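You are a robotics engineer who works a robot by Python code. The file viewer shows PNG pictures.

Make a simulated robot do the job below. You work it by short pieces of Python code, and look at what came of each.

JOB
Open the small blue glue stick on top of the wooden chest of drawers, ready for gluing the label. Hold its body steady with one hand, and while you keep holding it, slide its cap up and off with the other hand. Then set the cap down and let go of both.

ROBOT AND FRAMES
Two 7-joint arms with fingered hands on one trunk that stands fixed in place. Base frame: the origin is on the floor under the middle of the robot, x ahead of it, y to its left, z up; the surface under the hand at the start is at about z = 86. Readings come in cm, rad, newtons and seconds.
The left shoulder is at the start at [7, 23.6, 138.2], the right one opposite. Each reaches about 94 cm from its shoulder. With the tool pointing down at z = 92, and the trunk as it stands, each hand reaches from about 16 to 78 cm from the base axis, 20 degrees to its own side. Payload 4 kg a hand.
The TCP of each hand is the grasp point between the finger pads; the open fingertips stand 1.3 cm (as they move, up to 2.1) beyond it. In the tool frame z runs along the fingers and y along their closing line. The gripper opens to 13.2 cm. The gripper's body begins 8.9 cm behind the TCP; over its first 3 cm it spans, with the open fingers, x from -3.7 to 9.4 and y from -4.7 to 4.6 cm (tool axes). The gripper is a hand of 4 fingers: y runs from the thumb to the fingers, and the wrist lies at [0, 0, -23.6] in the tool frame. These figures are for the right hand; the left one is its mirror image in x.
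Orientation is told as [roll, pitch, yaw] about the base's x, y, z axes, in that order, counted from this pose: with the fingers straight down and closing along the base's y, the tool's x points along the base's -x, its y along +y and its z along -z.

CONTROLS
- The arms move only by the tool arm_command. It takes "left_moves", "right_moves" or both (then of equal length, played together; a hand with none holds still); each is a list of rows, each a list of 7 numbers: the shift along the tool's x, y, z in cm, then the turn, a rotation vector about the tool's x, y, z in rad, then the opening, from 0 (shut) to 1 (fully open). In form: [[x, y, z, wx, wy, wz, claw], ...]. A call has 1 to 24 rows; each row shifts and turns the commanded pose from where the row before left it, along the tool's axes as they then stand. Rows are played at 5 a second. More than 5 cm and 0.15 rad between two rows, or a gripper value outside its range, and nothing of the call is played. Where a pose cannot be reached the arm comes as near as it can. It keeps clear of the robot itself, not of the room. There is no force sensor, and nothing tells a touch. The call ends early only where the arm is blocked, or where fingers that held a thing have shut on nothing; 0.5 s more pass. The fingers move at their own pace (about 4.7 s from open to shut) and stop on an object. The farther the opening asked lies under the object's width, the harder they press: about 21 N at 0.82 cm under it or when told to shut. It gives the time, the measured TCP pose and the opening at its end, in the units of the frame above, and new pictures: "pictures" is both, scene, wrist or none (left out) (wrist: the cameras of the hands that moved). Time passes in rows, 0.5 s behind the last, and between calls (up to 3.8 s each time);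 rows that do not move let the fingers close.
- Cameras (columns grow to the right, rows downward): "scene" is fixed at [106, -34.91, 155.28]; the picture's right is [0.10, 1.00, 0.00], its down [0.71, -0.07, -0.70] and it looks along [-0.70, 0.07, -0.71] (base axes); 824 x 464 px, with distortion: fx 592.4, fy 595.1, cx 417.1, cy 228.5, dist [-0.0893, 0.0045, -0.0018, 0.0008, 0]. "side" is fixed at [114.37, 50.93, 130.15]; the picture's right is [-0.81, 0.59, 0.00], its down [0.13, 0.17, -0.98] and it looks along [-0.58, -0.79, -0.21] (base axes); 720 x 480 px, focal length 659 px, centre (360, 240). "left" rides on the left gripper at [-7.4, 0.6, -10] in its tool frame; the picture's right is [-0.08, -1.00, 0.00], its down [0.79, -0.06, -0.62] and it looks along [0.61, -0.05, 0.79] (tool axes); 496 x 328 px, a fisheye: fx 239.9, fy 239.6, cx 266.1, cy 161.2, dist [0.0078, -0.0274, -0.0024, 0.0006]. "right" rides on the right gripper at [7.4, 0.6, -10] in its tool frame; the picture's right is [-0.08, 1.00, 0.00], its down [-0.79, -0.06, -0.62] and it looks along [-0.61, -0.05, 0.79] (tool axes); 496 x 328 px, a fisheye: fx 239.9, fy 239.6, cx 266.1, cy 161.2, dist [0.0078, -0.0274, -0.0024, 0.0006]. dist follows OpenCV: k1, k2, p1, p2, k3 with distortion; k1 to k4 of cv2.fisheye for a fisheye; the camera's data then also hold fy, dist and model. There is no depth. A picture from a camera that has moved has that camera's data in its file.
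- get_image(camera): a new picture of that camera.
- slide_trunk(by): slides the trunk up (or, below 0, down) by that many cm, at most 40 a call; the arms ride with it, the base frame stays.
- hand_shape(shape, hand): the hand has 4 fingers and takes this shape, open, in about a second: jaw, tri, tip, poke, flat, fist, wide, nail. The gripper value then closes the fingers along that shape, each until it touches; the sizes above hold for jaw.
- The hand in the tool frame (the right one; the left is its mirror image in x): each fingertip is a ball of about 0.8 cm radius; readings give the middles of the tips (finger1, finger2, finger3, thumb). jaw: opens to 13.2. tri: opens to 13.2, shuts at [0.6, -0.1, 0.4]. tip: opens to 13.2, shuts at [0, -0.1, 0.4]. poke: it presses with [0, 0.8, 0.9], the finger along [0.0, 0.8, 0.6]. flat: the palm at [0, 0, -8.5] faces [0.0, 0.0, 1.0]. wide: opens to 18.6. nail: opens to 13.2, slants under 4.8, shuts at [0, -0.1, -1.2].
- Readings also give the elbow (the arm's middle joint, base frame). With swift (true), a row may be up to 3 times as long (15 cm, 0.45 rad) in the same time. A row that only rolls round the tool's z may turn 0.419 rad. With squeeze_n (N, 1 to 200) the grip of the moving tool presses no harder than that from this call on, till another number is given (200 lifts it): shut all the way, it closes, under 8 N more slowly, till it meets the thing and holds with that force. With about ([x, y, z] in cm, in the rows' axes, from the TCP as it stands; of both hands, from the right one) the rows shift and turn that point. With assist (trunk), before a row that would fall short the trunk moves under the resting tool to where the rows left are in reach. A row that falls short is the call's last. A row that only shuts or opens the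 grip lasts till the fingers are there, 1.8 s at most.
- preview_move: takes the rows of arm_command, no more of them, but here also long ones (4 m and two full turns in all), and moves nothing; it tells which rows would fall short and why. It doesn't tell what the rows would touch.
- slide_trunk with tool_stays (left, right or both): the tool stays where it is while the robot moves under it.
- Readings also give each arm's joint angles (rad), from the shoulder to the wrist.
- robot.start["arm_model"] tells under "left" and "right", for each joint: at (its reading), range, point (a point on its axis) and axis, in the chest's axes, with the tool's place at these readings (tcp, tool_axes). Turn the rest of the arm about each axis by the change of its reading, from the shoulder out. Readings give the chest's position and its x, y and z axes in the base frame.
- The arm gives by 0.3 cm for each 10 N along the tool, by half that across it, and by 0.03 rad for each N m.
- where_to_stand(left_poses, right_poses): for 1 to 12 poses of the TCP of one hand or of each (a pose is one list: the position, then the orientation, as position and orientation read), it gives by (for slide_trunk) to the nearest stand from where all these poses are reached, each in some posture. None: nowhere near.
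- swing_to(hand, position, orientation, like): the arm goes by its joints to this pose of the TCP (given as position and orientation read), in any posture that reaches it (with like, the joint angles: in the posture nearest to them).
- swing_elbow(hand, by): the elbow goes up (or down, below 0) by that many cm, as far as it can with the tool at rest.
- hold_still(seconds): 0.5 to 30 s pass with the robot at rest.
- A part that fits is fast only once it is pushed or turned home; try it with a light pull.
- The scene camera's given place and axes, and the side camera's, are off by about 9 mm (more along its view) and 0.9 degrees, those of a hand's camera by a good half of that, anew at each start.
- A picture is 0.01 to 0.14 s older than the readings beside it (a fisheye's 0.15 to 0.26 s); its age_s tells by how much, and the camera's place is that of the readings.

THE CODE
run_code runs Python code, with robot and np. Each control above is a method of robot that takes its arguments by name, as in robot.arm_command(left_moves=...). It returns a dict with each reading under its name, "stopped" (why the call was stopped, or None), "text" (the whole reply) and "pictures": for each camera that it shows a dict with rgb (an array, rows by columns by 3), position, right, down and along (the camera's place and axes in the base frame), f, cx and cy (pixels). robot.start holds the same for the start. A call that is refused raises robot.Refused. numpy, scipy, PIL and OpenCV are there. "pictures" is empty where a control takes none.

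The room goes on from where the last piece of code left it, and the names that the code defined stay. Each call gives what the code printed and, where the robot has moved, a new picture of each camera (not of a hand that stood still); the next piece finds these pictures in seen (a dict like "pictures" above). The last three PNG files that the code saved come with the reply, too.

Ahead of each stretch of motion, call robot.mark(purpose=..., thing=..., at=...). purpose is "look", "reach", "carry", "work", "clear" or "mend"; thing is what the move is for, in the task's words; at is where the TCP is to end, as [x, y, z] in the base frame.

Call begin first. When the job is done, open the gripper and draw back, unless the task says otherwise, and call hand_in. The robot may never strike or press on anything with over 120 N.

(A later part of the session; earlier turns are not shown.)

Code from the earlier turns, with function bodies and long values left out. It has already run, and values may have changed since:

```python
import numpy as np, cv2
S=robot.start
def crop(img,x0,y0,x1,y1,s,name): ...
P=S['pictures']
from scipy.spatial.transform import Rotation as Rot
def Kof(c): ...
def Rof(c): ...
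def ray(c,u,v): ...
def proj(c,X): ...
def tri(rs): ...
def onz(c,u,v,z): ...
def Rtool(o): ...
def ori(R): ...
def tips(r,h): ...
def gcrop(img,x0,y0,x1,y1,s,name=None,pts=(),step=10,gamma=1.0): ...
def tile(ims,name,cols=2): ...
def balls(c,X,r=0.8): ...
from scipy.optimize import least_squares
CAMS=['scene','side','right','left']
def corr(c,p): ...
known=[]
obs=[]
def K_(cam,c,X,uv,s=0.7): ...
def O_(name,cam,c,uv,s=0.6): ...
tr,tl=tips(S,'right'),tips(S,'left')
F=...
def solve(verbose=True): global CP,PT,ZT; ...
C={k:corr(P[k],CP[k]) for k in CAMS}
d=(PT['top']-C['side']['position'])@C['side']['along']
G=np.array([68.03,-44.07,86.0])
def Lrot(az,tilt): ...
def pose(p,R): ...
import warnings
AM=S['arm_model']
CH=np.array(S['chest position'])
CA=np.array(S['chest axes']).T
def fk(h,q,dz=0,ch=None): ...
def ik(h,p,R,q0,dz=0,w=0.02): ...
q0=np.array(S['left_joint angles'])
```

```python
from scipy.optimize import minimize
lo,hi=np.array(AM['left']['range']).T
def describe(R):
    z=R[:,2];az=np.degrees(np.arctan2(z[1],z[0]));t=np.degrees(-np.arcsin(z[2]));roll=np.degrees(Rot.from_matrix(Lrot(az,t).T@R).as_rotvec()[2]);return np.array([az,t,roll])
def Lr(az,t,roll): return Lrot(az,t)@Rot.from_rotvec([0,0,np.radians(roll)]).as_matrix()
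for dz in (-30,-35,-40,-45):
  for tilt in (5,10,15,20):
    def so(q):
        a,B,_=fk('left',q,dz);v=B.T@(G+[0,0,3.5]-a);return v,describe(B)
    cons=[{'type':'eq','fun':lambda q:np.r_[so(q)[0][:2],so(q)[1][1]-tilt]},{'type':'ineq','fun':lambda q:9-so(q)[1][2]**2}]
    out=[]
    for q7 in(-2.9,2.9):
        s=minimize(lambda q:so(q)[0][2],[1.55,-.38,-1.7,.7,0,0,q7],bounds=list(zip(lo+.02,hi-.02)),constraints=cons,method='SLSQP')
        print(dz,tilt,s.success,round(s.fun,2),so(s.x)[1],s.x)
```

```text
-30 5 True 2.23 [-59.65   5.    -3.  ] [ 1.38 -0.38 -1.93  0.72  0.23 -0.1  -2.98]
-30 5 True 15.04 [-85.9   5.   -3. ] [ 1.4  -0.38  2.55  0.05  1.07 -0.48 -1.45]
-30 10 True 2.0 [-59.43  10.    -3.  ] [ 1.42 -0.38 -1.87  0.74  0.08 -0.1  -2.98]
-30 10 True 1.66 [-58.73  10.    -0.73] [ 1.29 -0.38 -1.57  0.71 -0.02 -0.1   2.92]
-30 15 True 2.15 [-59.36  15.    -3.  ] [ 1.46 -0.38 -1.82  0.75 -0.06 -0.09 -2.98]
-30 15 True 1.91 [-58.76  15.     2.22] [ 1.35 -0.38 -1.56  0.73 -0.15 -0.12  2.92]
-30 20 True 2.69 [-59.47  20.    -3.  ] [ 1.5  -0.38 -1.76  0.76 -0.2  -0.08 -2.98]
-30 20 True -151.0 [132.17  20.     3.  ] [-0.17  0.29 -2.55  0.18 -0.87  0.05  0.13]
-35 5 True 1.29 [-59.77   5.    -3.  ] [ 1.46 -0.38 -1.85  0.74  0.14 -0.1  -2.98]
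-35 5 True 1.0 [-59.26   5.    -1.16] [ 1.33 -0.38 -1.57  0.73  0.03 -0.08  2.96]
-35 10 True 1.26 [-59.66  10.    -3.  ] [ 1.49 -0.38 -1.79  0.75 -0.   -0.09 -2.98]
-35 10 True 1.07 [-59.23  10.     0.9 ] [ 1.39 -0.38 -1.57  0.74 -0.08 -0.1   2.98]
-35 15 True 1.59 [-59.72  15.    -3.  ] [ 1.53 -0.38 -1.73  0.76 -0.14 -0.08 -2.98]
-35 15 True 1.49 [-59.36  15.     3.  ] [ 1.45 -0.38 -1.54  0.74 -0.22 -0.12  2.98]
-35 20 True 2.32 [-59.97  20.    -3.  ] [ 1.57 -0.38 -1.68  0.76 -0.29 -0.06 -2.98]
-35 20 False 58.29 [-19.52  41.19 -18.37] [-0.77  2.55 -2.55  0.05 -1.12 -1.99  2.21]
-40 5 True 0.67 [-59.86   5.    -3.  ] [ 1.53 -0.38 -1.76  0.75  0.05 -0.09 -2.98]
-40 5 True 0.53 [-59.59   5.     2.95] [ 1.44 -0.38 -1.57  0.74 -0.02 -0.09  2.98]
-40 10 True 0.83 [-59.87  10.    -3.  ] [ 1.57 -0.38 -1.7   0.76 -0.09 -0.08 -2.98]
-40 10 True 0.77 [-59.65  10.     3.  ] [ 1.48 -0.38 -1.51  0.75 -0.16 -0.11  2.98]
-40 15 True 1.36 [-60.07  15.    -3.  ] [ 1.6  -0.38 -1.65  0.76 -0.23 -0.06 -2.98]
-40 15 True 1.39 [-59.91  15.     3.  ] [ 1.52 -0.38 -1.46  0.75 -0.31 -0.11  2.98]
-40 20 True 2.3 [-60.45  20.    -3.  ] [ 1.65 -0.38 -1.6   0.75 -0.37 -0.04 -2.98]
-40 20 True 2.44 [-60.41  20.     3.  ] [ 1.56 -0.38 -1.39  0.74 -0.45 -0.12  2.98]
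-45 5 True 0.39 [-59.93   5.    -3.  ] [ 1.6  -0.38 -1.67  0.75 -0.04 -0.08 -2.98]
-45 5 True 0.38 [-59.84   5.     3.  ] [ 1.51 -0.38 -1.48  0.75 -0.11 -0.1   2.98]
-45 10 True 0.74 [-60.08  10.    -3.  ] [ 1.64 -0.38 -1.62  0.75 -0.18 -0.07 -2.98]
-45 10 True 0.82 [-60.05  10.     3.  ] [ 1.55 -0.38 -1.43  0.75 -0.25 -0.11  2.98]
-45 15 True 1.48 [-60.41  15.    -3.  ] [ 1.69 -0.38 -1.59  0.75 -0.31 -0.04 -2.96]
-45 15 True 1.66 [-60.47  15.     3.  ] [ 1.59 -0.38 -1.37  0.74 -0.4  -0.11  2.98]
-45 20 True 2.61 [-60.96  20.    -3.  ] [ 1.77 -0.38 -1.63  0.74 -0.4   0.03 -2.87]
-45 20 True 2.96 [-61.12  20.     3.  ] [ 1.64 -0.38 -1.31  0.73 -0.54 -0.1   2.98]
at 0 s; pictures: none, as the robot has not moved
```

```python
def cur(r,h): return np.array(r[h+'_position'],float),Rtool(r[h+'_orientation'])
def torows(p0,Ra,path):
    rows=[]
    for p,R,c in path:
        rows.append([float(v) for v in list(Ra.T@(p-p0))+list(Rot.from_matrix(Ra.T@R).as_rotvec())+[c]]);p0,Ra=p,R
    return rows
def ease(n,a=0.25):
    t=(np.arange(n)+.5)/n;v=np.minimum(1,np.minimum(t,1-t)/a) if a>0 else np.ones(n);return np.cumsum(v)/v.sum()
def line(p0,Ra,p1,Rb,c0,c1,n,a=.25,piv=0.):
    w=Rot.from_matrix(Ra.T@Rb).as_rotvec();out=[];w0=p0-piv*Ra[:,2];w1=p1-piv*Rb[:,2]
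    for s in ease(n,a):
        R=Ra@Rot.from_rotvec(w*s).as_matrix();out.append((w0+(w1-w0)*s+piv*R[:,2],R,c0+(c1-c0)*s))
    return out
pl,Rl=cur(S,'left');pr,Rr=cur(S,'right')
for az,tilt,roll in ((-59.5,8,-3),(-59.5,8,0),(-59.5,8,-6)):
    R=Lr(az,tilt,roll);g=G+[0,0,3.55+40]
    path=line(pl,Rl,g-13*R[:,2],R,1,.6,12,0,23.6)+[(g-s*R[:,2],R,.6) for s in (9,6,4,3,2,1.5,1,.7,.4,.1,-.3,-.7)]
    r=robot.preview_move(left_moves=torows(pl,Rl,path));print(az,tilt,roll,np.linalg.norm(Rot.from_matrix(Rl.T@R).as_rotvec()),r['text'],'\n')
print({k:v for k,v in r.items() if k!='text'})
```

```text
-59.5 8 -3 1.6878468094725088 left hand would fall short: row 24 (row 24: joint 2, 7 at its end (1 is at the shoulder); short by 0.6 cm and 0.0 rad; no clear posture reaches the last pose from here; with assist the robot looks for a place from which the rows are in reach)
left fingertips at the last pose, as now bent (base frame): [[75.1, -41.4, 131.4], [74.9, -41.2, 129.1], [74.6, -40.9, 126.8], [62.0, -48.8, 129.9]] 

-59.5 8 0 1.7133515810870017 left hand would fall short: row 24 (row 24: joint 2, 7 at its end (1 is at the shoulder); short by 0.4 cm and 0.0 rad; no clear posture reaches the last pose from here; with assist the robot looks for a place from which the rows are in reach)
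left fingertips at the last pose, as now bent (base frame): [[75.0, -41.5, 131.8], [74.8, -41.2, 129.5], [74.7, -40.9, 127.2], [61.9, -48.7, 129.5]] 

-59.5 8 -6 1.6632823054657584 left hand would fall short: row 24 (row 24: joint 2, 7 at its end (1 is at the shoulder); short by 0.6 cm and 0.0 rad; no clear posture reaches the last pose from here; with assist the robot looks for a place from which the rows are in reach)
left fingertips at the last pose, as now bent (base frame): [[75.2, -41.3, 131.0], [74.8, -41.1, 128.7], [74.4, -41.0, 126.5], [62.0, -48.8, 130.3]] 

{'stopped': None, 'left hand would fall short': 'row 24 (row 24: joint 2, 7 at its end (1 is at the shoulder); short by 0.6 cm and 0.0 rad; no clear posture reaches the last pose from here; with assist the robot looks for a place from which the rows are in reach)', 'left fingertips at the last pose, as now bent (base frame)': [[75.2, -41.3, 131.0], [74.8, -41.1, 128.7], [74.4, -41.0, 126.5], [62.0, -48.8, 130.3]], 'pictures': {}}
at 0 s; pictures: scene, side
```

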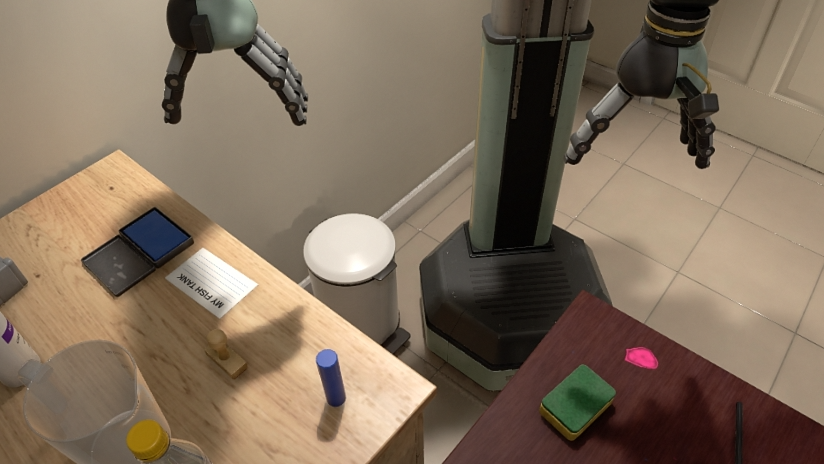

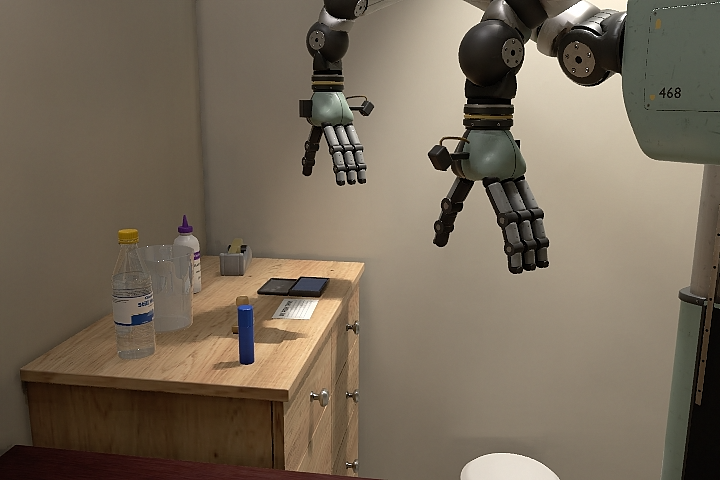

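```python
CH=np.array(S['chest position'])+[.41,-.26,-.15]
qr0=np.array(S['right_joint angles']);lor,hir=np.array(AM['right']['range']).T
def track(h,path,q,dzs):
    worst=0
    for (p,R,c),dz in zip(path,dzs):
        q,e=ik(h,p,R,q,dz,.3);worst=max(worst,e)
    return q,worst
cap=G+[0,0,8.8]
for az,tilt,roll in ((0,90,0),(30,90,0),(-60,90,0),(120,90,0),(0,75,0),(0,60,0),(30,70,0),(30,60,0),(0,70,-90),(0,70,90),(0,60,179),(0,60,-179),(30,60,179),(30,60,-179)):
    R=Lr(az,tilt,roll);pre=cap-10*R[:,2]
    q1,e1=track('right',line(pr,Rr,pre,R,1,1,10),qr0,[0]*10)
    q2,e2=track('right',[(pre,R,1)]*8,q1,np.linspace(-5,-40,8))
    q3,e3=track('right',line(pre,R,cap,R,1,1,4),q2,[-40]*4)
    q4,e4=track('right',line(cap,R,cap+[0,0,5],R,1,1,4),q3,[-40]*4)
    print(az,tilt,roll,np.array([e1,e2,e3,e4]),q2,q3,fk('right',q3,-40)[2][3])
```

```text
0 90 0 [ 3.52 10.86 10.14  8.77] [-0.62  2.55  0.66  1.04 -1.45  0.73  0.24] [-0.79  2.55  0.72  1.   -1.45  0.68  0.24] [ 30.29 -41.61 117.22]
30 90 0 [ 3.52 10.86 10.14  8.77] [-0.62  2.55  0.66  1.04 -1.45  0.73 -0.28] [-0.79  2.55  0.72  1.   -1.45  0.68 -0.29] [ 30.29 -41.61 117.22]
-60 90 0 [ 3.52 10.86 10.14  8.77] [-0.62  2.55  0.66  1.04 -1.45  0.73  1.29] [-0.79  2.55  0.72  1.   -1.45  0.68  1.28] [ 30.29 -41.61 117.22]
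120 90 0 [ 3.52 10.86 10.14  8.77] [-0.62  2.55  0.66  1.04 -1.45  0.73 -1.85] [-0.79  2.55  0.72  1.   -1.45  0.68 -1.86] [ 30.29 -41.61 117.22]
0 75 0 [0.   3.46 2.94 2.69] [-0.59  2.55  0.7   1.02 -1.45  0.69  0.24] [-0.83  2.55  0.84  0.91 -1.45  0.57  0.21] [ 30.95 -41.39 116.62]
0 60 0 [0. 0. 0. 0.] [-0.32  2.44  0.47  1.43 -1.07  0.61  0.58] [-0.52  2.41  0.49  1.42 -0.92  0.48  0.64] [ 23.07 -45.86 119.91]
30 70 0 [0.   2.22 1.74 1.67] [-0.63  2.55  0.63  0.85 -1.45  0.9  -0.41] [-0.86  2.54  0.81  0.79 -1.42  0.77 -0.39] [ 31.35 -41.74 115.76]
30 60 0 [0. 0. 0. 0.] [-0.38  2.47  0.28  1.18 -0.85  1.02  0.04] [-0.56  2.41  0.39  1.25 -0.74  0.83  0.14] [ 23.84 -46.14 119.04]
0 70 -90 [0.   0.95 0.5  0.68] [-0.58  2.55  0.71  1.02 -1.45  0.67 -1.33] [-0.76  2.49  0.78  1.06 -1.31  0.56 -1.23] [ 28.84 -43.08 117.48]
0 70 90 [0.   0.95 0.5  0.68] [-0.58  2.55  0.71  1.02 -1.45  0.67  1.81] [-0.76  2.49  0.78  1.06 -1.31  0.56  1.91] [ 28.84 -43.08 117.48]
0 60 179 [13.58 10.47  7.72  6.82] [ 2.43  0.51 -2.55  0.63 -1.45  0.92  2.98] [ 2.08  0.34 -2.55  0.22 -1.45  1.    2.98] [ 37.7  -33.89 111.81]
0 60 -179 [0. 0. 0. 0.] [-0.24  2.55  0.25  1.48 -0.83  0.7  -2.41] [-0.45  2.51  0.29  1.46 -0.72  0.56 -2.36] [ 22.46 -43.69 122.27]
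30 60 179 [1.91 0.33 0.   0.  ] [-0.62  2.37  0.83  0.94 -1.45  0.75  2.74] [-0.79  2.29  0.94  1.1  -1.24  0.61  2.92] [ 26.25 -48.29 114.03]
30 60 -179 [2.64 1.11 0.   0.  ] [-0.62  2.37  0.83  0.94 -1.45  0.75  2.77] [-0.79  2.29  0.94  1.1  -1.24  0.61  2.96] [ 26.25 -48.29 114.03]
at 0 s; pictures: none, as the robot has not moved
```

```python
RL=Lr(-59.5,8,0)
for az,tilt in ((45,55),(45,50),(40,50),(50,50)):
    R=Lr(az,tilt,180);pre=cap-11*R[:,2]
    q1,e1=track('right',line(pr,Rr,pre,R,1,1,10),qr0,[0]*10)
    q2,e2=track('right',[(pre,R,1)]*8,q1,np.linspace(-5,-40,8))
    q3,e3=track('right',line(pre,R,cap,R,1,1,4),q2,[-40]*4)
    q4,e4=track('right',line(cap,R,cap+[0,0,5],R,1,1,4),q3,[-40]*4)
    q5,e5=track('right',line(cap+[0,0,5],R,np.array([62.5,-49.5,88.3]),R,1,1,4),q4,[-40]*4)
    print(az,tilt,pre,np.array([e1,e2,e3,e4,e5]),q1,q2,q3,q4,q5,fk('right',q3,-40)[2][[3,5]],sep='\n ')
RR=Lr(45,50,180);preR=cap-11*RR[:,2]+[0,0,1]
preL=G+[0,0,3.55+40]-12*RL[:,2]+[0,0,1]
rowsL=torows(pl,Rl,line(pl,Rl,preL,RL,1,.55,21,.2,12.))
rowsR=torows(pr,Rr,line(pr,Rr,preR,RR,1,.48,21,.2,0))
for rows in(rowsL,rowsR): a=np.array(rows);print(np.linalg.norm(a[:,:3],axis=1).max(),np.linalg.norm(a[:,3:6],axis=1).max())
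print(preL,preR)
print(robot.preview_move(left_moves=rowsL,right_moves=rowsR)['text'])
up=np.array([0,0,40.])
path=line(pr,Rr,preR,RR,1,.48,8,0)+[(preR+up*k/6,RR,.5) for k in range(1,7)]+[(cap+up,RR,.5),(cap+up+[0,0,5],RR,.5),(up+[62.5,-49.5,99],RR,.5),(up+[62.5,-49.5,88.3],RR,.5)]
print(robot.preview_move(right_moves=torows(pr,Rr,path))['text'])
```

```text
45
 55
 [ 63.57 -48.53 103.81]
 [0.01 0.   0.   0.   0.  ]
 [-1.13  2.07  0.5   1.3  -0.32  0.61  2.9 ]
 [-0.48  2.44  0.27  0.99 -0.83  1.25  2.86]
 [-0.64  2.35  0.47  1.14 -0.74  0.98  2.98]
 [-0.61  2.43  0.43  1.03 -0.77  1.11  2.97]
 [-0.52  2.16  0.34  1.31 -0.75  0.88  2.85]
 [[ 24.73 -47.51 116.7 ]
 [ 58.44 -53.65 114.17]]
45
 50
 [ 63.03 -49.07 103.23]
 [0.01 0.   0.   0.   0.  ]
 [-1.13  2.04  0.41  1.3  -0.12  0.64  2.95]
 [-0.39  2.34  0.24  1.1  -0.67  1.19  2.98]
 [-0.63  2.26  0.52  1.19 -0.71  0.93  2.98]
 [-0.59  2.34  0.5   1.09 -0.76  1.04  2.97]
 [-0.51  2.07  0.38  1.33 -0.75  0.85  2.83]
 [[ 23.28 -49.58 115.2 ]
 [ 57.29 -54.81 112.91]]
40
 50
 [ 62.61 -48.61 103.23]
 [0.01 0.   0.   0.   0.  ]
 [-1.13  1.96  0.52  1.39 -0.26  0.52  2.93]
 [-0.4   2.27  0.44  1.13 -0.97  1.02  2.86]
 [-0.65  2.21  0.65  1.23 -0.85  0.8   2.98]
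 [-0.6   2.29  0.63  1.12 -0.91  0.9   2.96]
 [-0.54  1.99  0.54  1.37 -0.89  0.71  2.83]
 [[ 22.7  -50.63 114.1 ]
 [ 56.39 -53.83 112.91]]
50
 50
 [ 63.49 -49.49 103.23]
 [0.57 0.   0.   0.   0.  ]
 [-1.13  2.1   0.32  1.24  0.    0.74  2.98]
 [-0.46  2.37  0.19  1.01 -0.54  1.31  2.98]
 [-0.64  2.31  0.43  1.14 -0.59  1.05  2.98]
 [-0.61  2.38  0.42  1.03 -0.63  1.16  2.98]
 [-0.53  2.13  0.29  1.28 -0.62  0.97  2.83]
 [[ 24.14 -48.64 115.76]
 [ 58.26 -55.71 112.91]]
2.2653200140989127 0.10192743116948197
1.2191435830828947 0.14308716278900532
[ 62.   -33.83 132.22] [ 63.03 -49.07 104.23]
every row is in reach
left fingertips at the last pose, as now bent (base frame): [[68.6, -30.7, 134.5], [68.5, -30.4, 132.3], [68.3, -30.1, 130.0], [55.5, -37.9, 132.3]]
right fingertips at the last pose, as now bent (base frame): [[69.7, -52.8, 105.5], [68.4, -54.0, 104.0], [67.2, -55.3, 102.5], [57.9, -43.5, 104.1]]
every row is in reach
right fingertips at the last pose, as now bent (base frame): [[69.2, -53.2, 129.6], [67.9, -54.4, 128.1], [66.7, -55.7, 126.6], [57.3, -43.9, 128.2]]
at 0 s; pictures: scene, side
```

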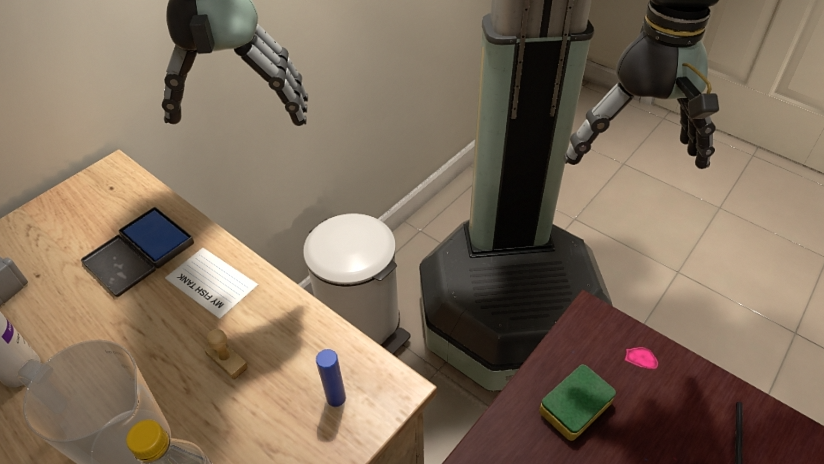

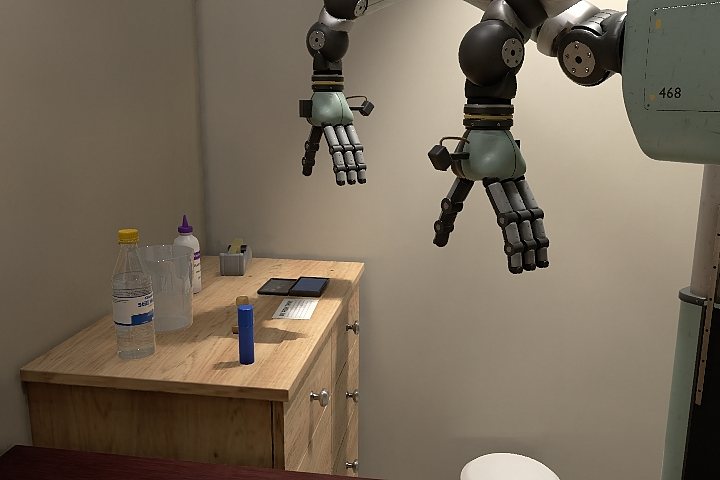

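```python
def margin(p,R,q,dz):
    q,e=ik('right',p,R,q,dz,.05)
    def eq(x):
        a,B,_=fk('right',x[:7],dz);return np.r_[(a-p)/30,Rot.from_matrix(B@R.T).as_rotvec()]
    s=minimize(lambda x:-x[7],np.r_[q,0],constraints=[{'type':'eq','fun':eq},{'type':'ineq','fun':lambda x:np.r_[x[:7]-lor-x[7],hir-x[:7]-x[7]]}],method='SLSQP')
    return s.x[7] if s.success else -9
for az,tilt,q7 in ((45,50,2.9),(45,55,2.9),(55,55,2.9),(55,60,2.8),(65,55,2.8),(65,60,2.7),(75,60,2.6),(75,65,2.6),(0,55,-2.4),(20,55,-2.7),(30,50,-2.8)):
    R=Lr(az,tilt,180);pre=cap-11*R[:,2];q=np.array([-.5,2.3,.4,1.1,-.7,1,q7])
    print(az,tilt,np.array([margin(pre,R,q,0),margin(pre,R,q,-40),margin(cap,R,q,-40),margin(cap+[0,0,5],R,q,-40),margin(np.array([62.5,-49.5,88.3]),R,q,-40)]))
```

```text
45 50 [0.03 0.24 0.32 0.25 0.39]
45 55 [0.05 0.13 0.26 0.14 0.37]
55 55 [-0.02  0.08  0.15  0.07  0.39]
55 60 [0.02 0.   0.07 0.   0.32]
65 55 [-0.18  0.05  0.09  0.04  0.26]
65 60 [-0.1  -0.01  0.03 -0.02  0.2 ]
75 60 [-0.26 -9.    0.01 -0.03  0.14]
75 65 [-0.16 -9.   -0.04 -0.07  0.08]
0 55 [0.32 0.29 0.35 0.28 0.43]
20 55 [0.29 0.18 0.23 0.18 0.26]
30 50 [0.23 0.18 0.21 0.19 0.23]
at 0 s; pictures: none, as the robot has not moved
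```

```python
rng=np.random.default_rng(0)
def margin2(p,R,dz,seeds):
    out=[]
    for q in seeds:
        def eq(x):
            a,B,_=fk('right',x[:7],dz);return np.r_[(a-p)/30,(R.T@B[:,2])[:2]]
        s=minimize(lambda x:-x[7],np.r_[q,0],constraints=[{'type':'eq','fun':eq},{'type':'ineq','fun':lambda x:np.r_[x[:6]-lor[:6]-x[7],hir[:6]-x[:6]-x[7]]}],method='SLSQP',options={'maxiter':60})
        if s.success and fk('right',s.x[:7],dz)[1][:,2]@R[:,2]>0: out.append(s.x)
    return max(out,key=lambda x:x[7]) if out else None
seeds=[np.array(s) for s in([-.5,2.3,.4,1.1,-.7,1,0],[0,2.2,-.3,1,-.3,1.8,0],[1.5,.6,-1,1,0,1.8,0],[1.5,.6,-2,1,-1,1.3,0],[-.8,2.3,1.5,1,-1,-1,0],[1.5,.3,1.5,1,0,-1.8,0])]
for az,tilt in ((0,90),(0,80),(-20,75),(0,75),(20,75),(0,70),(20,70),(40,70),(0,65),(20,65),(40,65)):
    R=Lr(az,tilt,0)
    for h in (0,4.5):
        x=margin2(cap+[0,0,h],R,-40,seeds);print(az,tilt,h,x,None if x is None else fk('right',x[:7],-40)[2][3])
```

```text
0 90 0 [-1.16  2.72  0.16  0.21  1.07  1.94 -0.   -0.15] [ 37.74 -37.68 107.86]
0 90 4.5 [-1.09  2.75  0.1   0.19  0.81  1.95  0.   -0.18] [ 37.33 -36.82 110.05]
0 80 0 [ 2.22  0.32 -2.76  0.59 -1.44  1.08 -0.   -0.2 ] [ 35.59 -33.73 115.81]
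0 80 4.5 [ 1.45  0.31  0.09  1.   -0.   -2.29 -0.   -0.28] [ 40.43 -34.76  96.94]
-20 75 0 [-0.88  2.63  0.86  0.79 -1.53  0.52  0.   -0.07] [ 32.97 -38.64 116.34]
-20 75 4.5 [ 2.29  0.33 -2.62  0.59 -1.52  0.87  0.   -0.06] [ 34.19 -33.58 117.92]
0 75 0 [ 2.33  0.52 -2.47  0.87 -1.37  0.73  0.    0.09] [ 31.59 -39.31 117.63]
0 75 4.5 [ 2.28  0.34 -2.65  0.54 -1.52  0.99 -0.   -0.09] [ 34.41 -34.09 117.36]
20 75 0 [ 2.28  0.49 -2.51  0.73 -1.41  0.87  0.    0.06] [ 32.83 -38.51 116.65]
20 75 4.5 [-0.69  2.77  0.19  0.87 -0.94  1.21 -0.   -0.2 ] [ 30.48 -35.96 121.01]
0 70 0 [-0.79  2.48  0.87  1.03 -1.38  0.5   0.    0.09] [ 29.27 -43.42 116.65]
0 70 4.5 [-0.78  2.58  0.85  0.83 -1.48  0.59  0.   -0.01] [ 30.44 -40.35 118.15]
20 70 0 [ 2.36  0.64 -2.4   0.96 -1.3   0.72  0.    0.16] [ 29.5  -42.85 116.99]
20 70 4.5 [ 2.36  0.51 -2.5   0.74 -1.4   0.88  0.    0.07] [ 31.07 -39.11 118.41]
40 70 0 [ 2.25  0.52 -2.51  0.66 -1.41  1.    0.    0.06] [ 33.07 -39.39 115.58]
40 70 4.5 [-0.66  2.69  0.18  0.91 -0.71  1.27  0.   -0.12] [ 29.07 -38.53 120.88]
0 65 0 [ 2.44  0.75 -2.34  1.23 -1.24  0.44  0.    0.23] [ 26.47 -45.87 117.02]
0 65 4.5 [ 2.48  0.66 -2.38  1.1  -1.28  0.55  0.    0.18] [ 26.76 -43.51 119.18]
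20 65 0 [ 2.4   0.76 -2.33  1.11 -1.23  0.61  0.    0.24] [ 27.01 -46.11 116.17]
20 65 4.5 [ 2.44  0.66 -2.39  0.96 -1.29  0.73  0.    0.17] [ 27.75 -43.4  118.34]
40 65 0 [ 2.32  0.66 -2.39  0.86 -1.29  0.88  0.    0.17] [ 29.92 -43.58 115.71]
40 65 4.5 [ 2.3   0.49 -2.59  0.6  -1.4   1.14  0.   -0.02] [ 32.42 -38.82 116.96]
at 0 s; pictures: none, as the robot has not moved
```

```python
def seg(a,b,r,n=6): return np.c_[np.linspace(a,b,n),np.full(n,r)]
def handmodel(w,shape,left=False,out=(10.3,-1.5)):
    s=[]
    for x in(-1.5,1.5):
        for y in(-2.2,2.2): s.append(seg([x,y,-11],[x,y,-13.5],2.6,2))
    s+=[seg([0,0,-15],[0,0,-24],3.7),seg([-5,0,-11.3],[-5,0,-13.5],1.1,3),seg([7.6,.6,-10.5],[8,.6,-11],1.9,2)]
    def fing(x,sg):
        k=[[x,sg*2.7,-8.8],[x,sg*(w/2+2.4),-4.3],[x,sg*(w/2+1.3),-1.5],[x,sg*(w/2+.8),.8]]
        return [seg(k[0],k[1],1.2),seg(k[1],k[2],1.05,4),seg(k[2],k[3],.85,4)]
    s+=fing(0,1)+fing(0,-1)
    for x in(-2.3,2.3): s+=fing(x,1) if shape=='jaw' else [seg([x,2.7,-8.8],[x,out[0],out[1]],1.05,10)]
    s=np.vstack(s)
    if left: s[:,0]*=-1
    return s
def place(m,p,R): return np.c_[m[:,:3]@R.T+p,m[:,3]]
def gap(a,b): return (np.linalg.norm(a[:,None,:3]-b[None,:,:3],axis=2)-a[:,None,3]-b[None,:,3]).min()
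LH=place(handmodel(2.45,'jaw',True),G+[0,0,3.55]-.7*RL[:,2],RL)
OB=dict(stamp=np.vstack([seg([61.2,-58.7,87],[61.2,-58.7,90.9],1.25),seg([62.8,-57.1,86.3],[59.5,-60.3,86.3],1.4)]),jug=seg([71.5,-70.7,86],[71.5,-70.7,100],6.3,10),bottle=seg([81.8,-58.2,86],[81.8,-58.2,104],3.5,12),stick=seg(G,G+[0,0,8],1.3,10),left=LH)
hm=handmodel(4.8,'tip')
for tilt in(55,60):
  for az in(-10,0,10,20,30,45,60):
    R=Lr(az,tilt,180);res=[]
    for x in np.arange(52,82,1.):
        for y in np.arange(-62,-36,1.):
            d=np.array([x,y])-PT['p_c1'][:2]
            if d@[.705,-.709]<5 or d@[-.707,-.707]<5: continue
            H=place(hm,np.array([x,y,87.6])-.8*R[:,2],R);g={k:gap(H,v) for k,v in OB.items()};res.append((round(min(g.values()),1),x,y))
    res.sort(reverse=True)
    H=place(handmodel(6,'tip'),G+[0,0,8]-.8*R[:,2],R)
    print(tilt,az,'at cap',round(gap(H,LH),1),np.array(res[:4]).tolist())
```

```text
55 -10 at cap -0.1 [[6.5, 52.0, -54.0], [6.2, 52.0, -55.0], [6.1, 52.0, -59.0], [6.0, 53.0, -53.0]]
55 0 at cap 0.1 [[6.0, 52.0, -54.0], [5.9, 52.0, -60.0], [5.8, 52.0, -61.0], [5.6, 52.0, -55.0]]
55 10 at cap 0.6 [[6.0, 52.0, -62.0], [5.8, 52.0, -61.0], [5.4, 52.0, -54.0], [5.4, 52.0, -60.0]]
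55 20 at cap 1.1 [[5.8, 52.0, -62.0], [5.3, 52.0, -61.0], [5.0, 53.0, -62.0], [4.8, 52.0, -60.0]]
55 30 at cap 1.6 [[5.3, 52.0, -62.0], [4.7, 52.0, -61.0], [4.5, 53.0, -62.0], [4.3, 52.0, -60.0]]
55 45 at cap 2.4 [[4.4, 52.0, -62.0], [3.9, 52.0, -61.0], [3.6, 53.0, -62.0], [3.5, 52.0, -60.0]]
55 60 at cap 1.9 [[3.7, 52.0, -62.0], [3.2, 52.0, -61.0], [2.8, 60.0, -46.0], [2.8, 53.0, -62.0]]
60 -10 at cap -0.1 [[6.5, 52.0, -54.0], [6.2, 52.0, -55.0], [6.1, 52.0, -59.0], [6.0, 53.0, -53.0]]
60 0 at cap 0.1 [[6.0, 52.0, -54.0], [5.9, 52.0, -60.0], [5.8, 52.0, -61.0], [5.6, 52.0, -55.0]]
60 10 at cap 0.6 [[6.0, 52.0, -62.0], [5.8, 52.0, -61.0], [5.4, 52.0, -60.0], [5.1, 53.0, -62.0]]
60 20 at cap 1.1 [[5.8, 52.0, -62.0], [5.3, 52.0, -61.0], [5.0, 53.0, -62.0], [4.8, 52.0, -60.0]]
60 30 at cap 1.6 [[5.3, 52.0, -62.0], [4.7, 52.0, -61.0], [4.5, 53.0, -62.0], [4.3, 52.0, -60.0]]
60 45 at cap 2.4 [[4.4, 52.0, -62.0], [3.9, 52.0, -61.0], [3.5, 53.0, -62.0], [3.5, 52.0, -60.0]]
60 60 at cap 1.9 [[3.7, 52.0, -62.0], [3.2, 52.0, -61.0], [3.1, 64.0, -48.0], [3.0, 60.0, -46.0]]
at 0 s; pictures: none, as the robot has not moved
```

```python
RR=Lr(45,54,180);preR=cap-10.5*RR[:,2]+[0,0,.5]
rowsR=torows(pr,Rr,line(pr,Rr,preR,RR,1,.44,21,.2,0))
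rowsL=torows(pl,Rl,line(pl,Rl,preL,RL,1,.5,21,.2,12.))
a=np.array(rowsR);print(np.linalg.norm(a[:,3:6],axis=1).max(),preR)
Rs=Lr(65,54,180)
path=line(pr,Rr,preR,RR,1,.48,8,0)+[(preR+up*k/6,RR,.5) for k in range(1,7)]+[(cap+up,RR,.5),(cap+up+[0,0,5],RR,.5),(up+[61,-46.5,99],Rs,.5),(up+[61,-46.5,88.3],Rs,.5)]
t1=robot.preview_move(right_moves=torows(pr,Rr,path))['text'];t2=robot.preview_move(left_moves=rowsL,right_moves=rowsR)['text'];print(t1,t2,sep='\n')
if t1.startswith('every') and t2.startswith('every'):
    robot.mark(purpose='reach',thing='blue glue stick',at=[float(v) for v in preR])
    r=robot.hand_shape(shape='tip',hand='right');print(r['right_fingertips'])
    r=robot.arm_command(left_moves=rowsL,right_moves=rowsR);print(r['text']);r1=r
```

```text
0.14253597240947685 [ 63.67 -48.43 103.79]
every row is in reach
right fingertips at the last pose, as now bent (base frame): [[68.6, -47.5, 129.4], [67.8, -49.2, 128.0], [67.0, -50.9, 126.7], [54.3, -43.0, 128.1]]
every row is in reach
left fingertips at the last pose, as now bent (base frame): [[68.6, -30.7, 134.5], [68.5, -30.4, 132.3], [68.3, -30.1, 130.0], [55.5, -37.9, 132.3]]
right fingertips at the last pose, as now bent (base frame): [[70.4, -52.1, 104.9], [69.1, -53.4, 103.6], [67.7, -54.7, 102.2], [58.5, -42.9, 103.6]]
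[[2.31, 10.01, -0.99], [0.01, 7.4, 0.48], [-2.32, 10.0, -1.01], [-0.02, -7.52, 0.39]]
time: 6.4
left_position: [61.87, -33.78, 132.22]
left_orientation: [-0.006, -1.428, -1.036]
left_width: 6.58
left_shape: jaw
left_fingertips: [[-2.31, 4.07, 0.53], [0.08, 4.1, 0.52], [2.28, 4.13, 0.49], [0.03, -4.34, 0.46]]
left_joint angles: [2.044, -0.124, -2.204, 1.482, 0.213, -0.421, -2.478]
left_elbow: [38.48, 16.84, 152.32]
right_position: [63.64, -48.28, 103.9]
right_orientation: [0.001, 0.626, -2.357]
right_width: 5.9
right_shape: tip
right_fingertips: [[2.22, 10.17, -1.08], [0.03, 3.82, 0.52], [-2.33, 10.03, -1.07], [-0.08, -3.93, 0.4]]
right_joint angles: [-1.138, 2.044, 0.532, 1.309, -0.332, 0.604, 2.878]
right_elbow: [24.12, -53.48, 143.22]
left joints allow a turn about the tool's z of: [0.873, -4.538]
right joints allow a turn about the tool's z of: [0.0, -6.283]
trunk travel left (down, up): [-86.1, 7.9]
chest position: [0.4, -0.35, 138.02]
chest axes: [[1.0, 0.0, -0.0036], [0.0, 1.0, 0.0024], [0.0036, -0.0024, 1.0]]
at 6 s; pictures: scene, right, left, side
```

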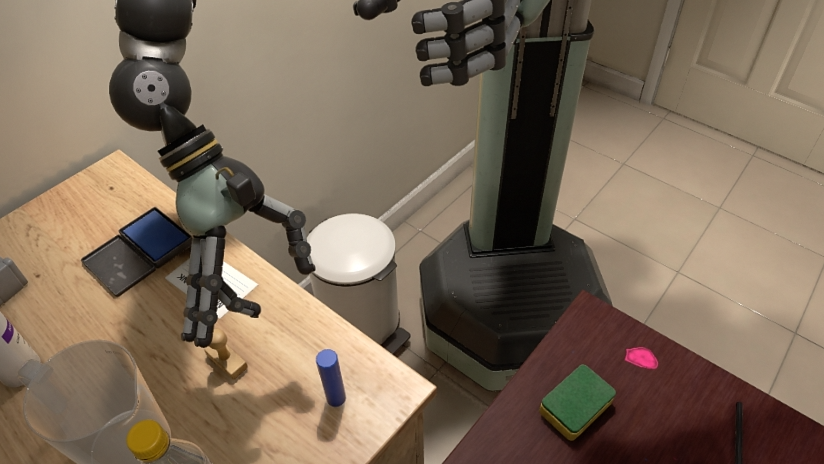

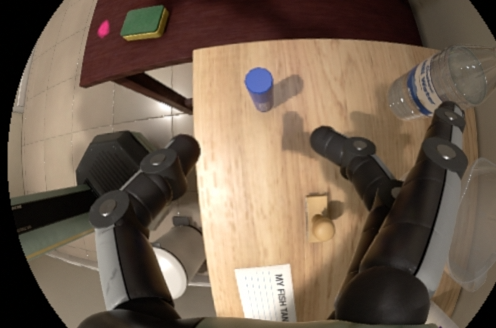

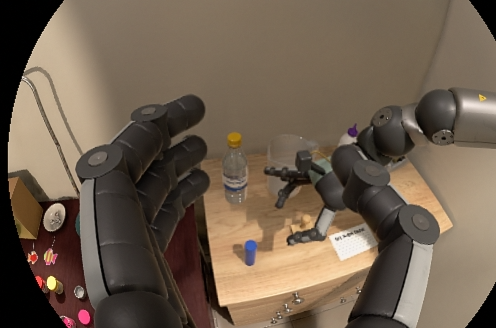

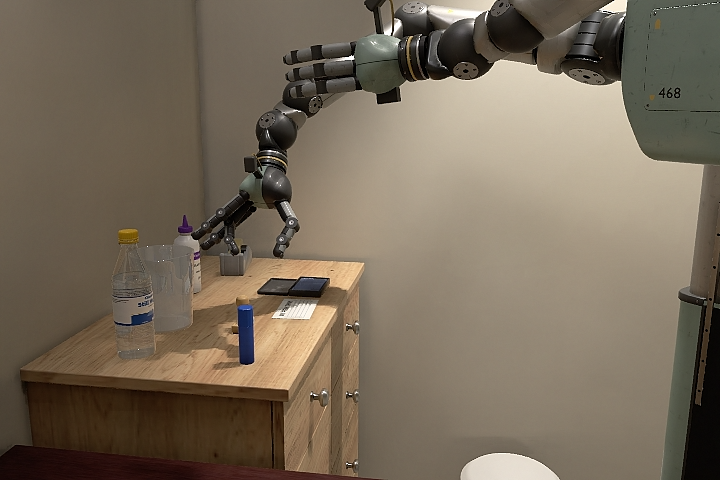

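```python
P1={k:dict(v) for k,v in seen.items()}
robot.mark(purpose='reach',thing='body of the glue stick',at=[61.9,-33.8,92.2])
r=robot.slide_trunk(by=-40,tool_stays='right');print(r['text']);r2=r
```

```text
time: 12.9
left_position: [61.89, -33.78, 92.4]
left_orientation: [-0.009, -1.43, -1.032]
left_width: 6.58
left_shape: jaw
left_fingertips: [[-2.31, 4.07, 0.53], [0.08, 4.1, 0.52], [2.28, 4.13, 0.49], [0.03, -4.34, 0.46]]
left_joint angles: [2.046, -0.127, -2.206, 1.475, 0.211, -0.415, -2.473]
left_elbow: [38.28, 16.64, 112.02]
right_position: [63.51, -48.29, 104.0]
right_orientation: [0.001, 0.626, -2.357]
right_width: 5.9
right_shape: tip
right_fingertips: [[2.27, 10.05, -0.97], [0.03, 3.82, 0.52], [-2.24, 10.07, -1.02], [-0.08, -3.93, 0.4]]
right_joint angles: [-0.478, 2.423, 0.307, 0.99, -0.874, 1.225, 2.831]
right_elbow: [21.96, -45.92, 120.48]
trunk travel left (down, up): [-46.1, 47.9]
chest position: [0.26, -0.15, 98.14]
chest axes: [[1.0, 0.0, -0.0037], [0.0, 1.0, 0.0023], [0.0037, -0.0023, 1.0]]
at 13 s; pictures: scene, left, side
```

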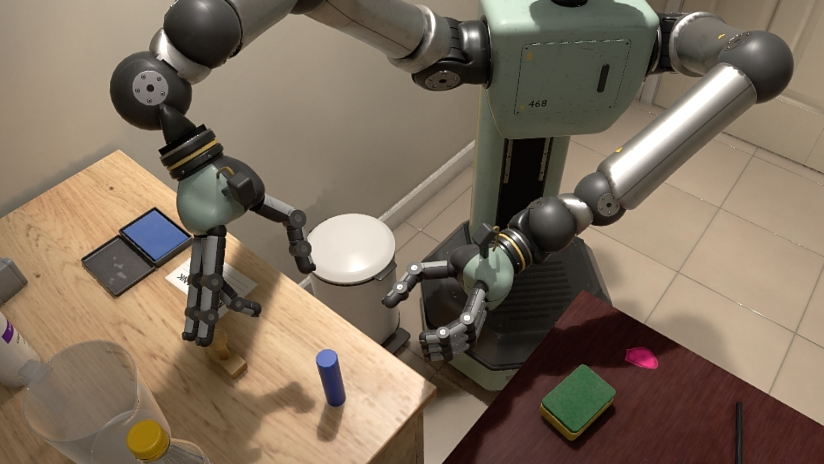

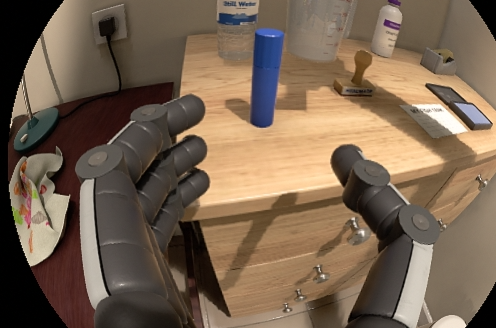

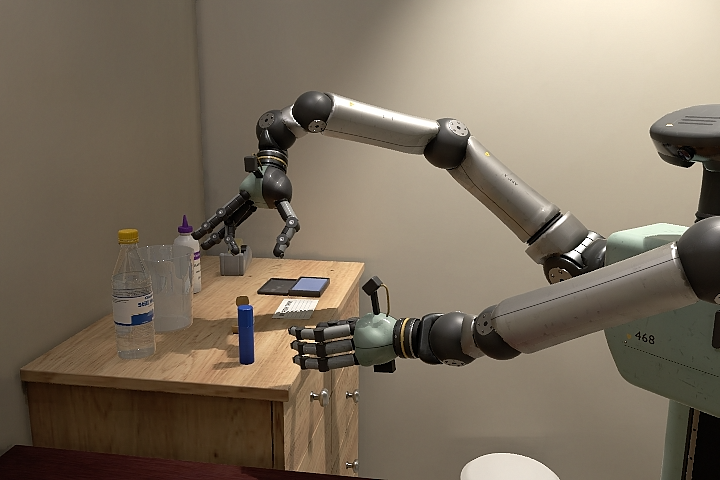

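```python
def allpics():
    o={}
    for k in CAMS:
        g=robot.get_image(camera=k);o[k]=dict(g['pictures'][k])
    return o
P2=allpics()
def ring(c,z,r=1.225,g=None,n=24):
    g=G if g is None else g;t=np.linspace(0,2*np.pi,n,endpoint=False);return proj(c,np.c_[g[0]+r*np.cos(t),g[1]+r*np.sin(t),np.full(n,z)])
def ov(Pn,k,rd,box,s,gamma=.8,zs=(86,92.5,95.5),step=10):
    c=corr(Pn[k],CP[k]);pts=[p for z in zs for p in ring(c,z)]+list(balls(c,np.vstack([tips(rd,'left'),tips(rd,'right')])))
    return gcrop(Pn[k]['rgb'],*box,s,pts=pts,gamma=gamma,step=step)
ov(P2,'left',r2,(160,15,380,215),6).save('a.png')
ov(P2,'right',r2,(150,35,370,255),5).save('b.png')
tile([ov(P2,'side',r2,(180,210,340,380),6),ov(P2,'scene',r2,(290,250,450,420),6)],'c.png')
```

```text
at 13 s; pictures: a.png, b.png, c.png
```

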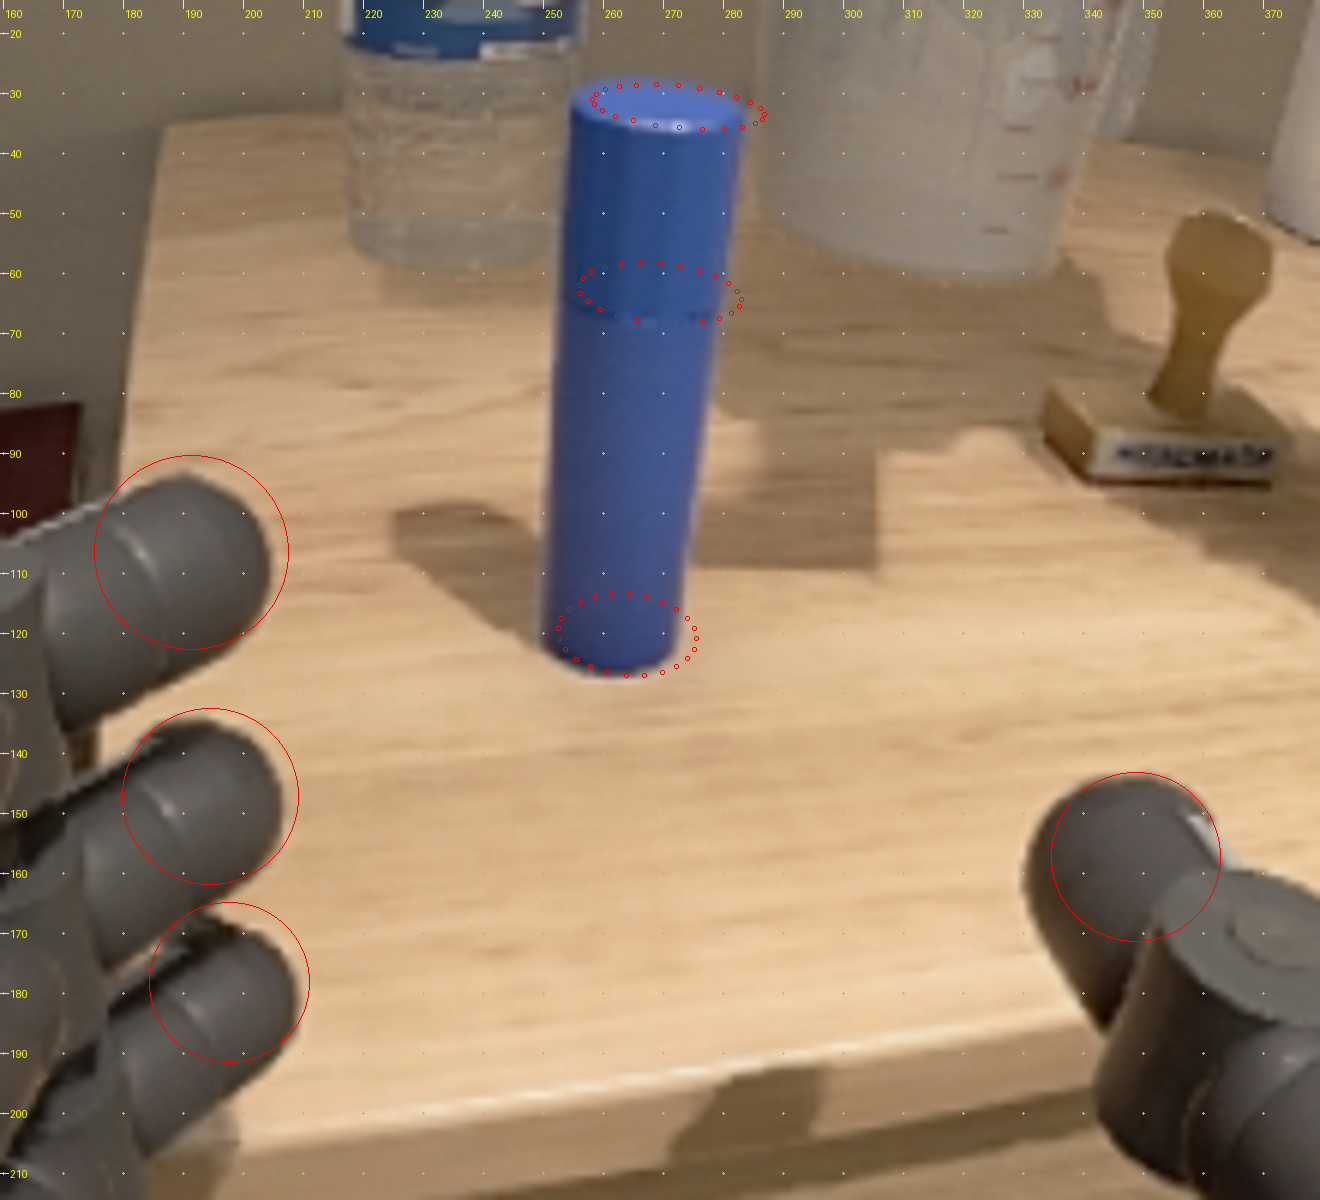

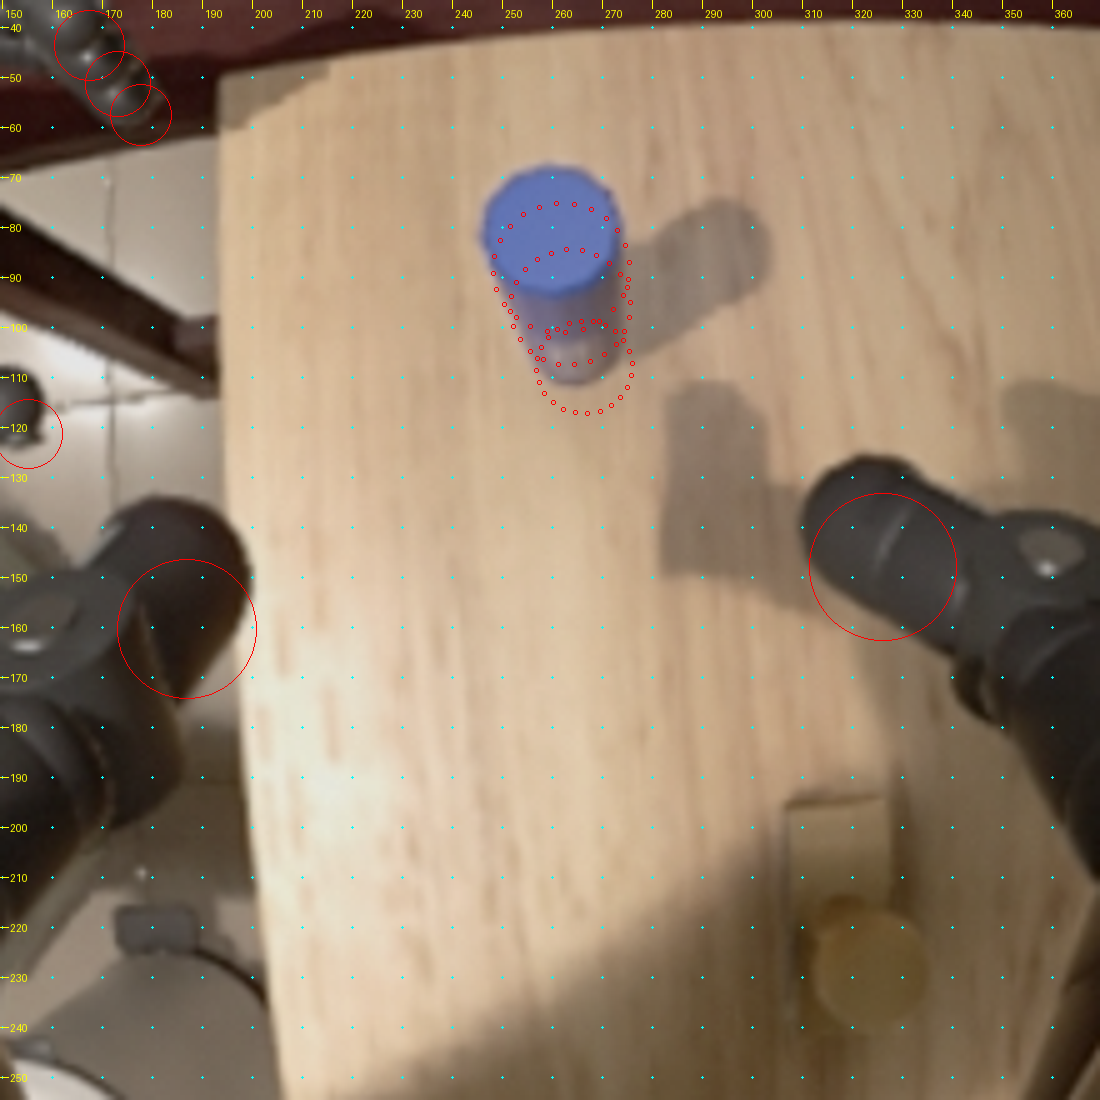

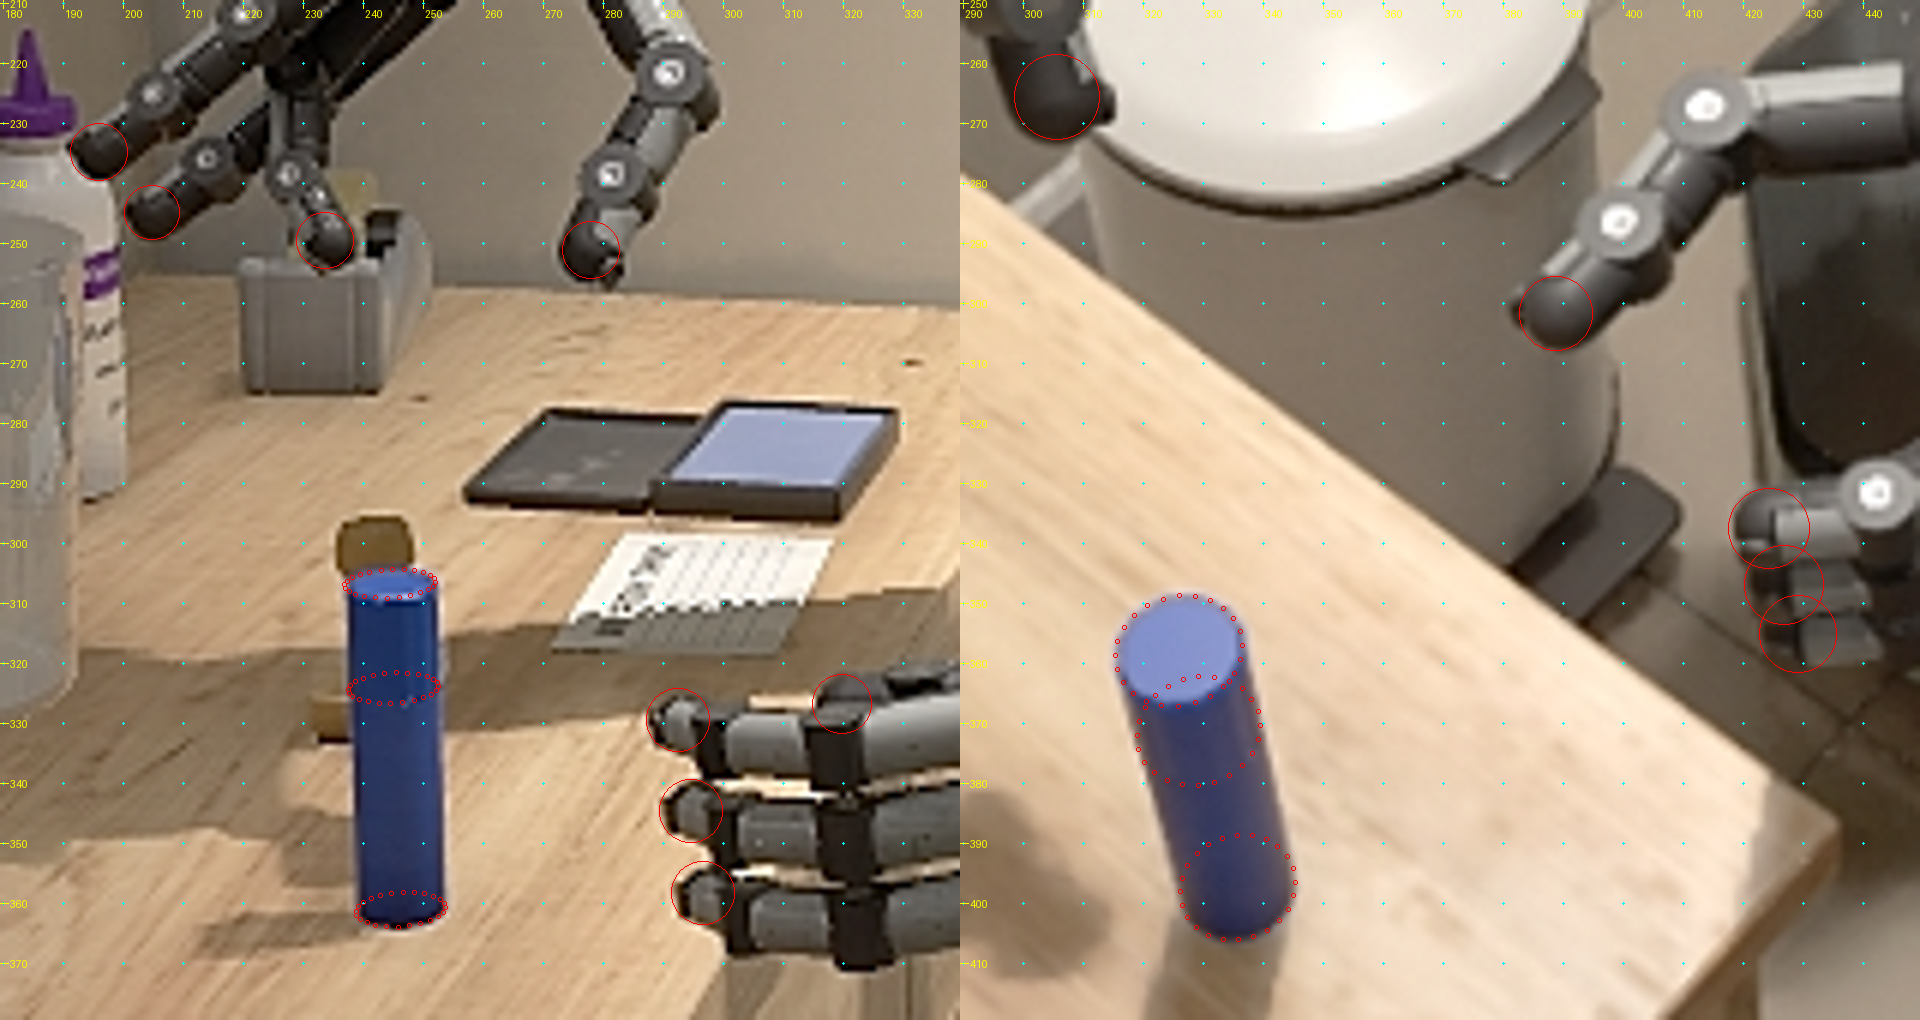

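```python
for h in('left','right'):
    for Pn,rd in((P,S),(P1,r1),(P2,r2)):
        p,R=cur(rd,h);print(h,R.T@(Pn[h]['position']-p),np.round(100*(R.T@Rof(Pn[h])).T.ravel(),1))
NOM={'left':(np.array([-7.4,.6,-10]),np.array([[-.08,-1,0],[.79,-.06,-.62],[.61,-.05,.79]]).T),'right':(np.array([7.4,.6,-10]),np.array([[-.08,1,0],[-.79,-.06,-.62],[-.61,-.05,.79]]).T)}
def handcam(c,rd,h):
    p,R=cur(rd,h);c=dict(c);c['position']=p+R@NOM[h][0];c['right'],c['down'],c['along']=(R@Rot.from_matrix(NOM[h][1]).as_matrix()).T;return c
```

```text
left [ -7.4    0.42 -10.07] [ -7.8 -99.7   0.2  78.6  -6.3 -61.6  61.4  -4.7  78.8]
left [ -7.49   0.67 -10.02] [ -7.7 -99.7   0.1  78.5  -6.2 -61.6  61.4  -4.7  78.8]
left [ -7.31   0.57 -10.19] [ -7.7 -99.7   0.1  78.4  -6.1 -61.7  61.5  -4.6  78.7]
right [  7.13   0.7  -10.1 ] [ -7.7  99.7   0.  -78.6  -6.1 -61.5 -61.3  -4.7  78.9]
right [ 7.42  0.57 -9.96] [ -7.7  99.7  -0.1 -78.7  -6.1 -61.4 -61.3  -4.7  78.9]
right [ 7.66  0.65 -9.9 ] [ -7.8  99.7   0.2 -78.5  -6.1 -61.7 -61.5  -4.9  78.7]
at 13 s; pictures: none, as the robot has not moved
```

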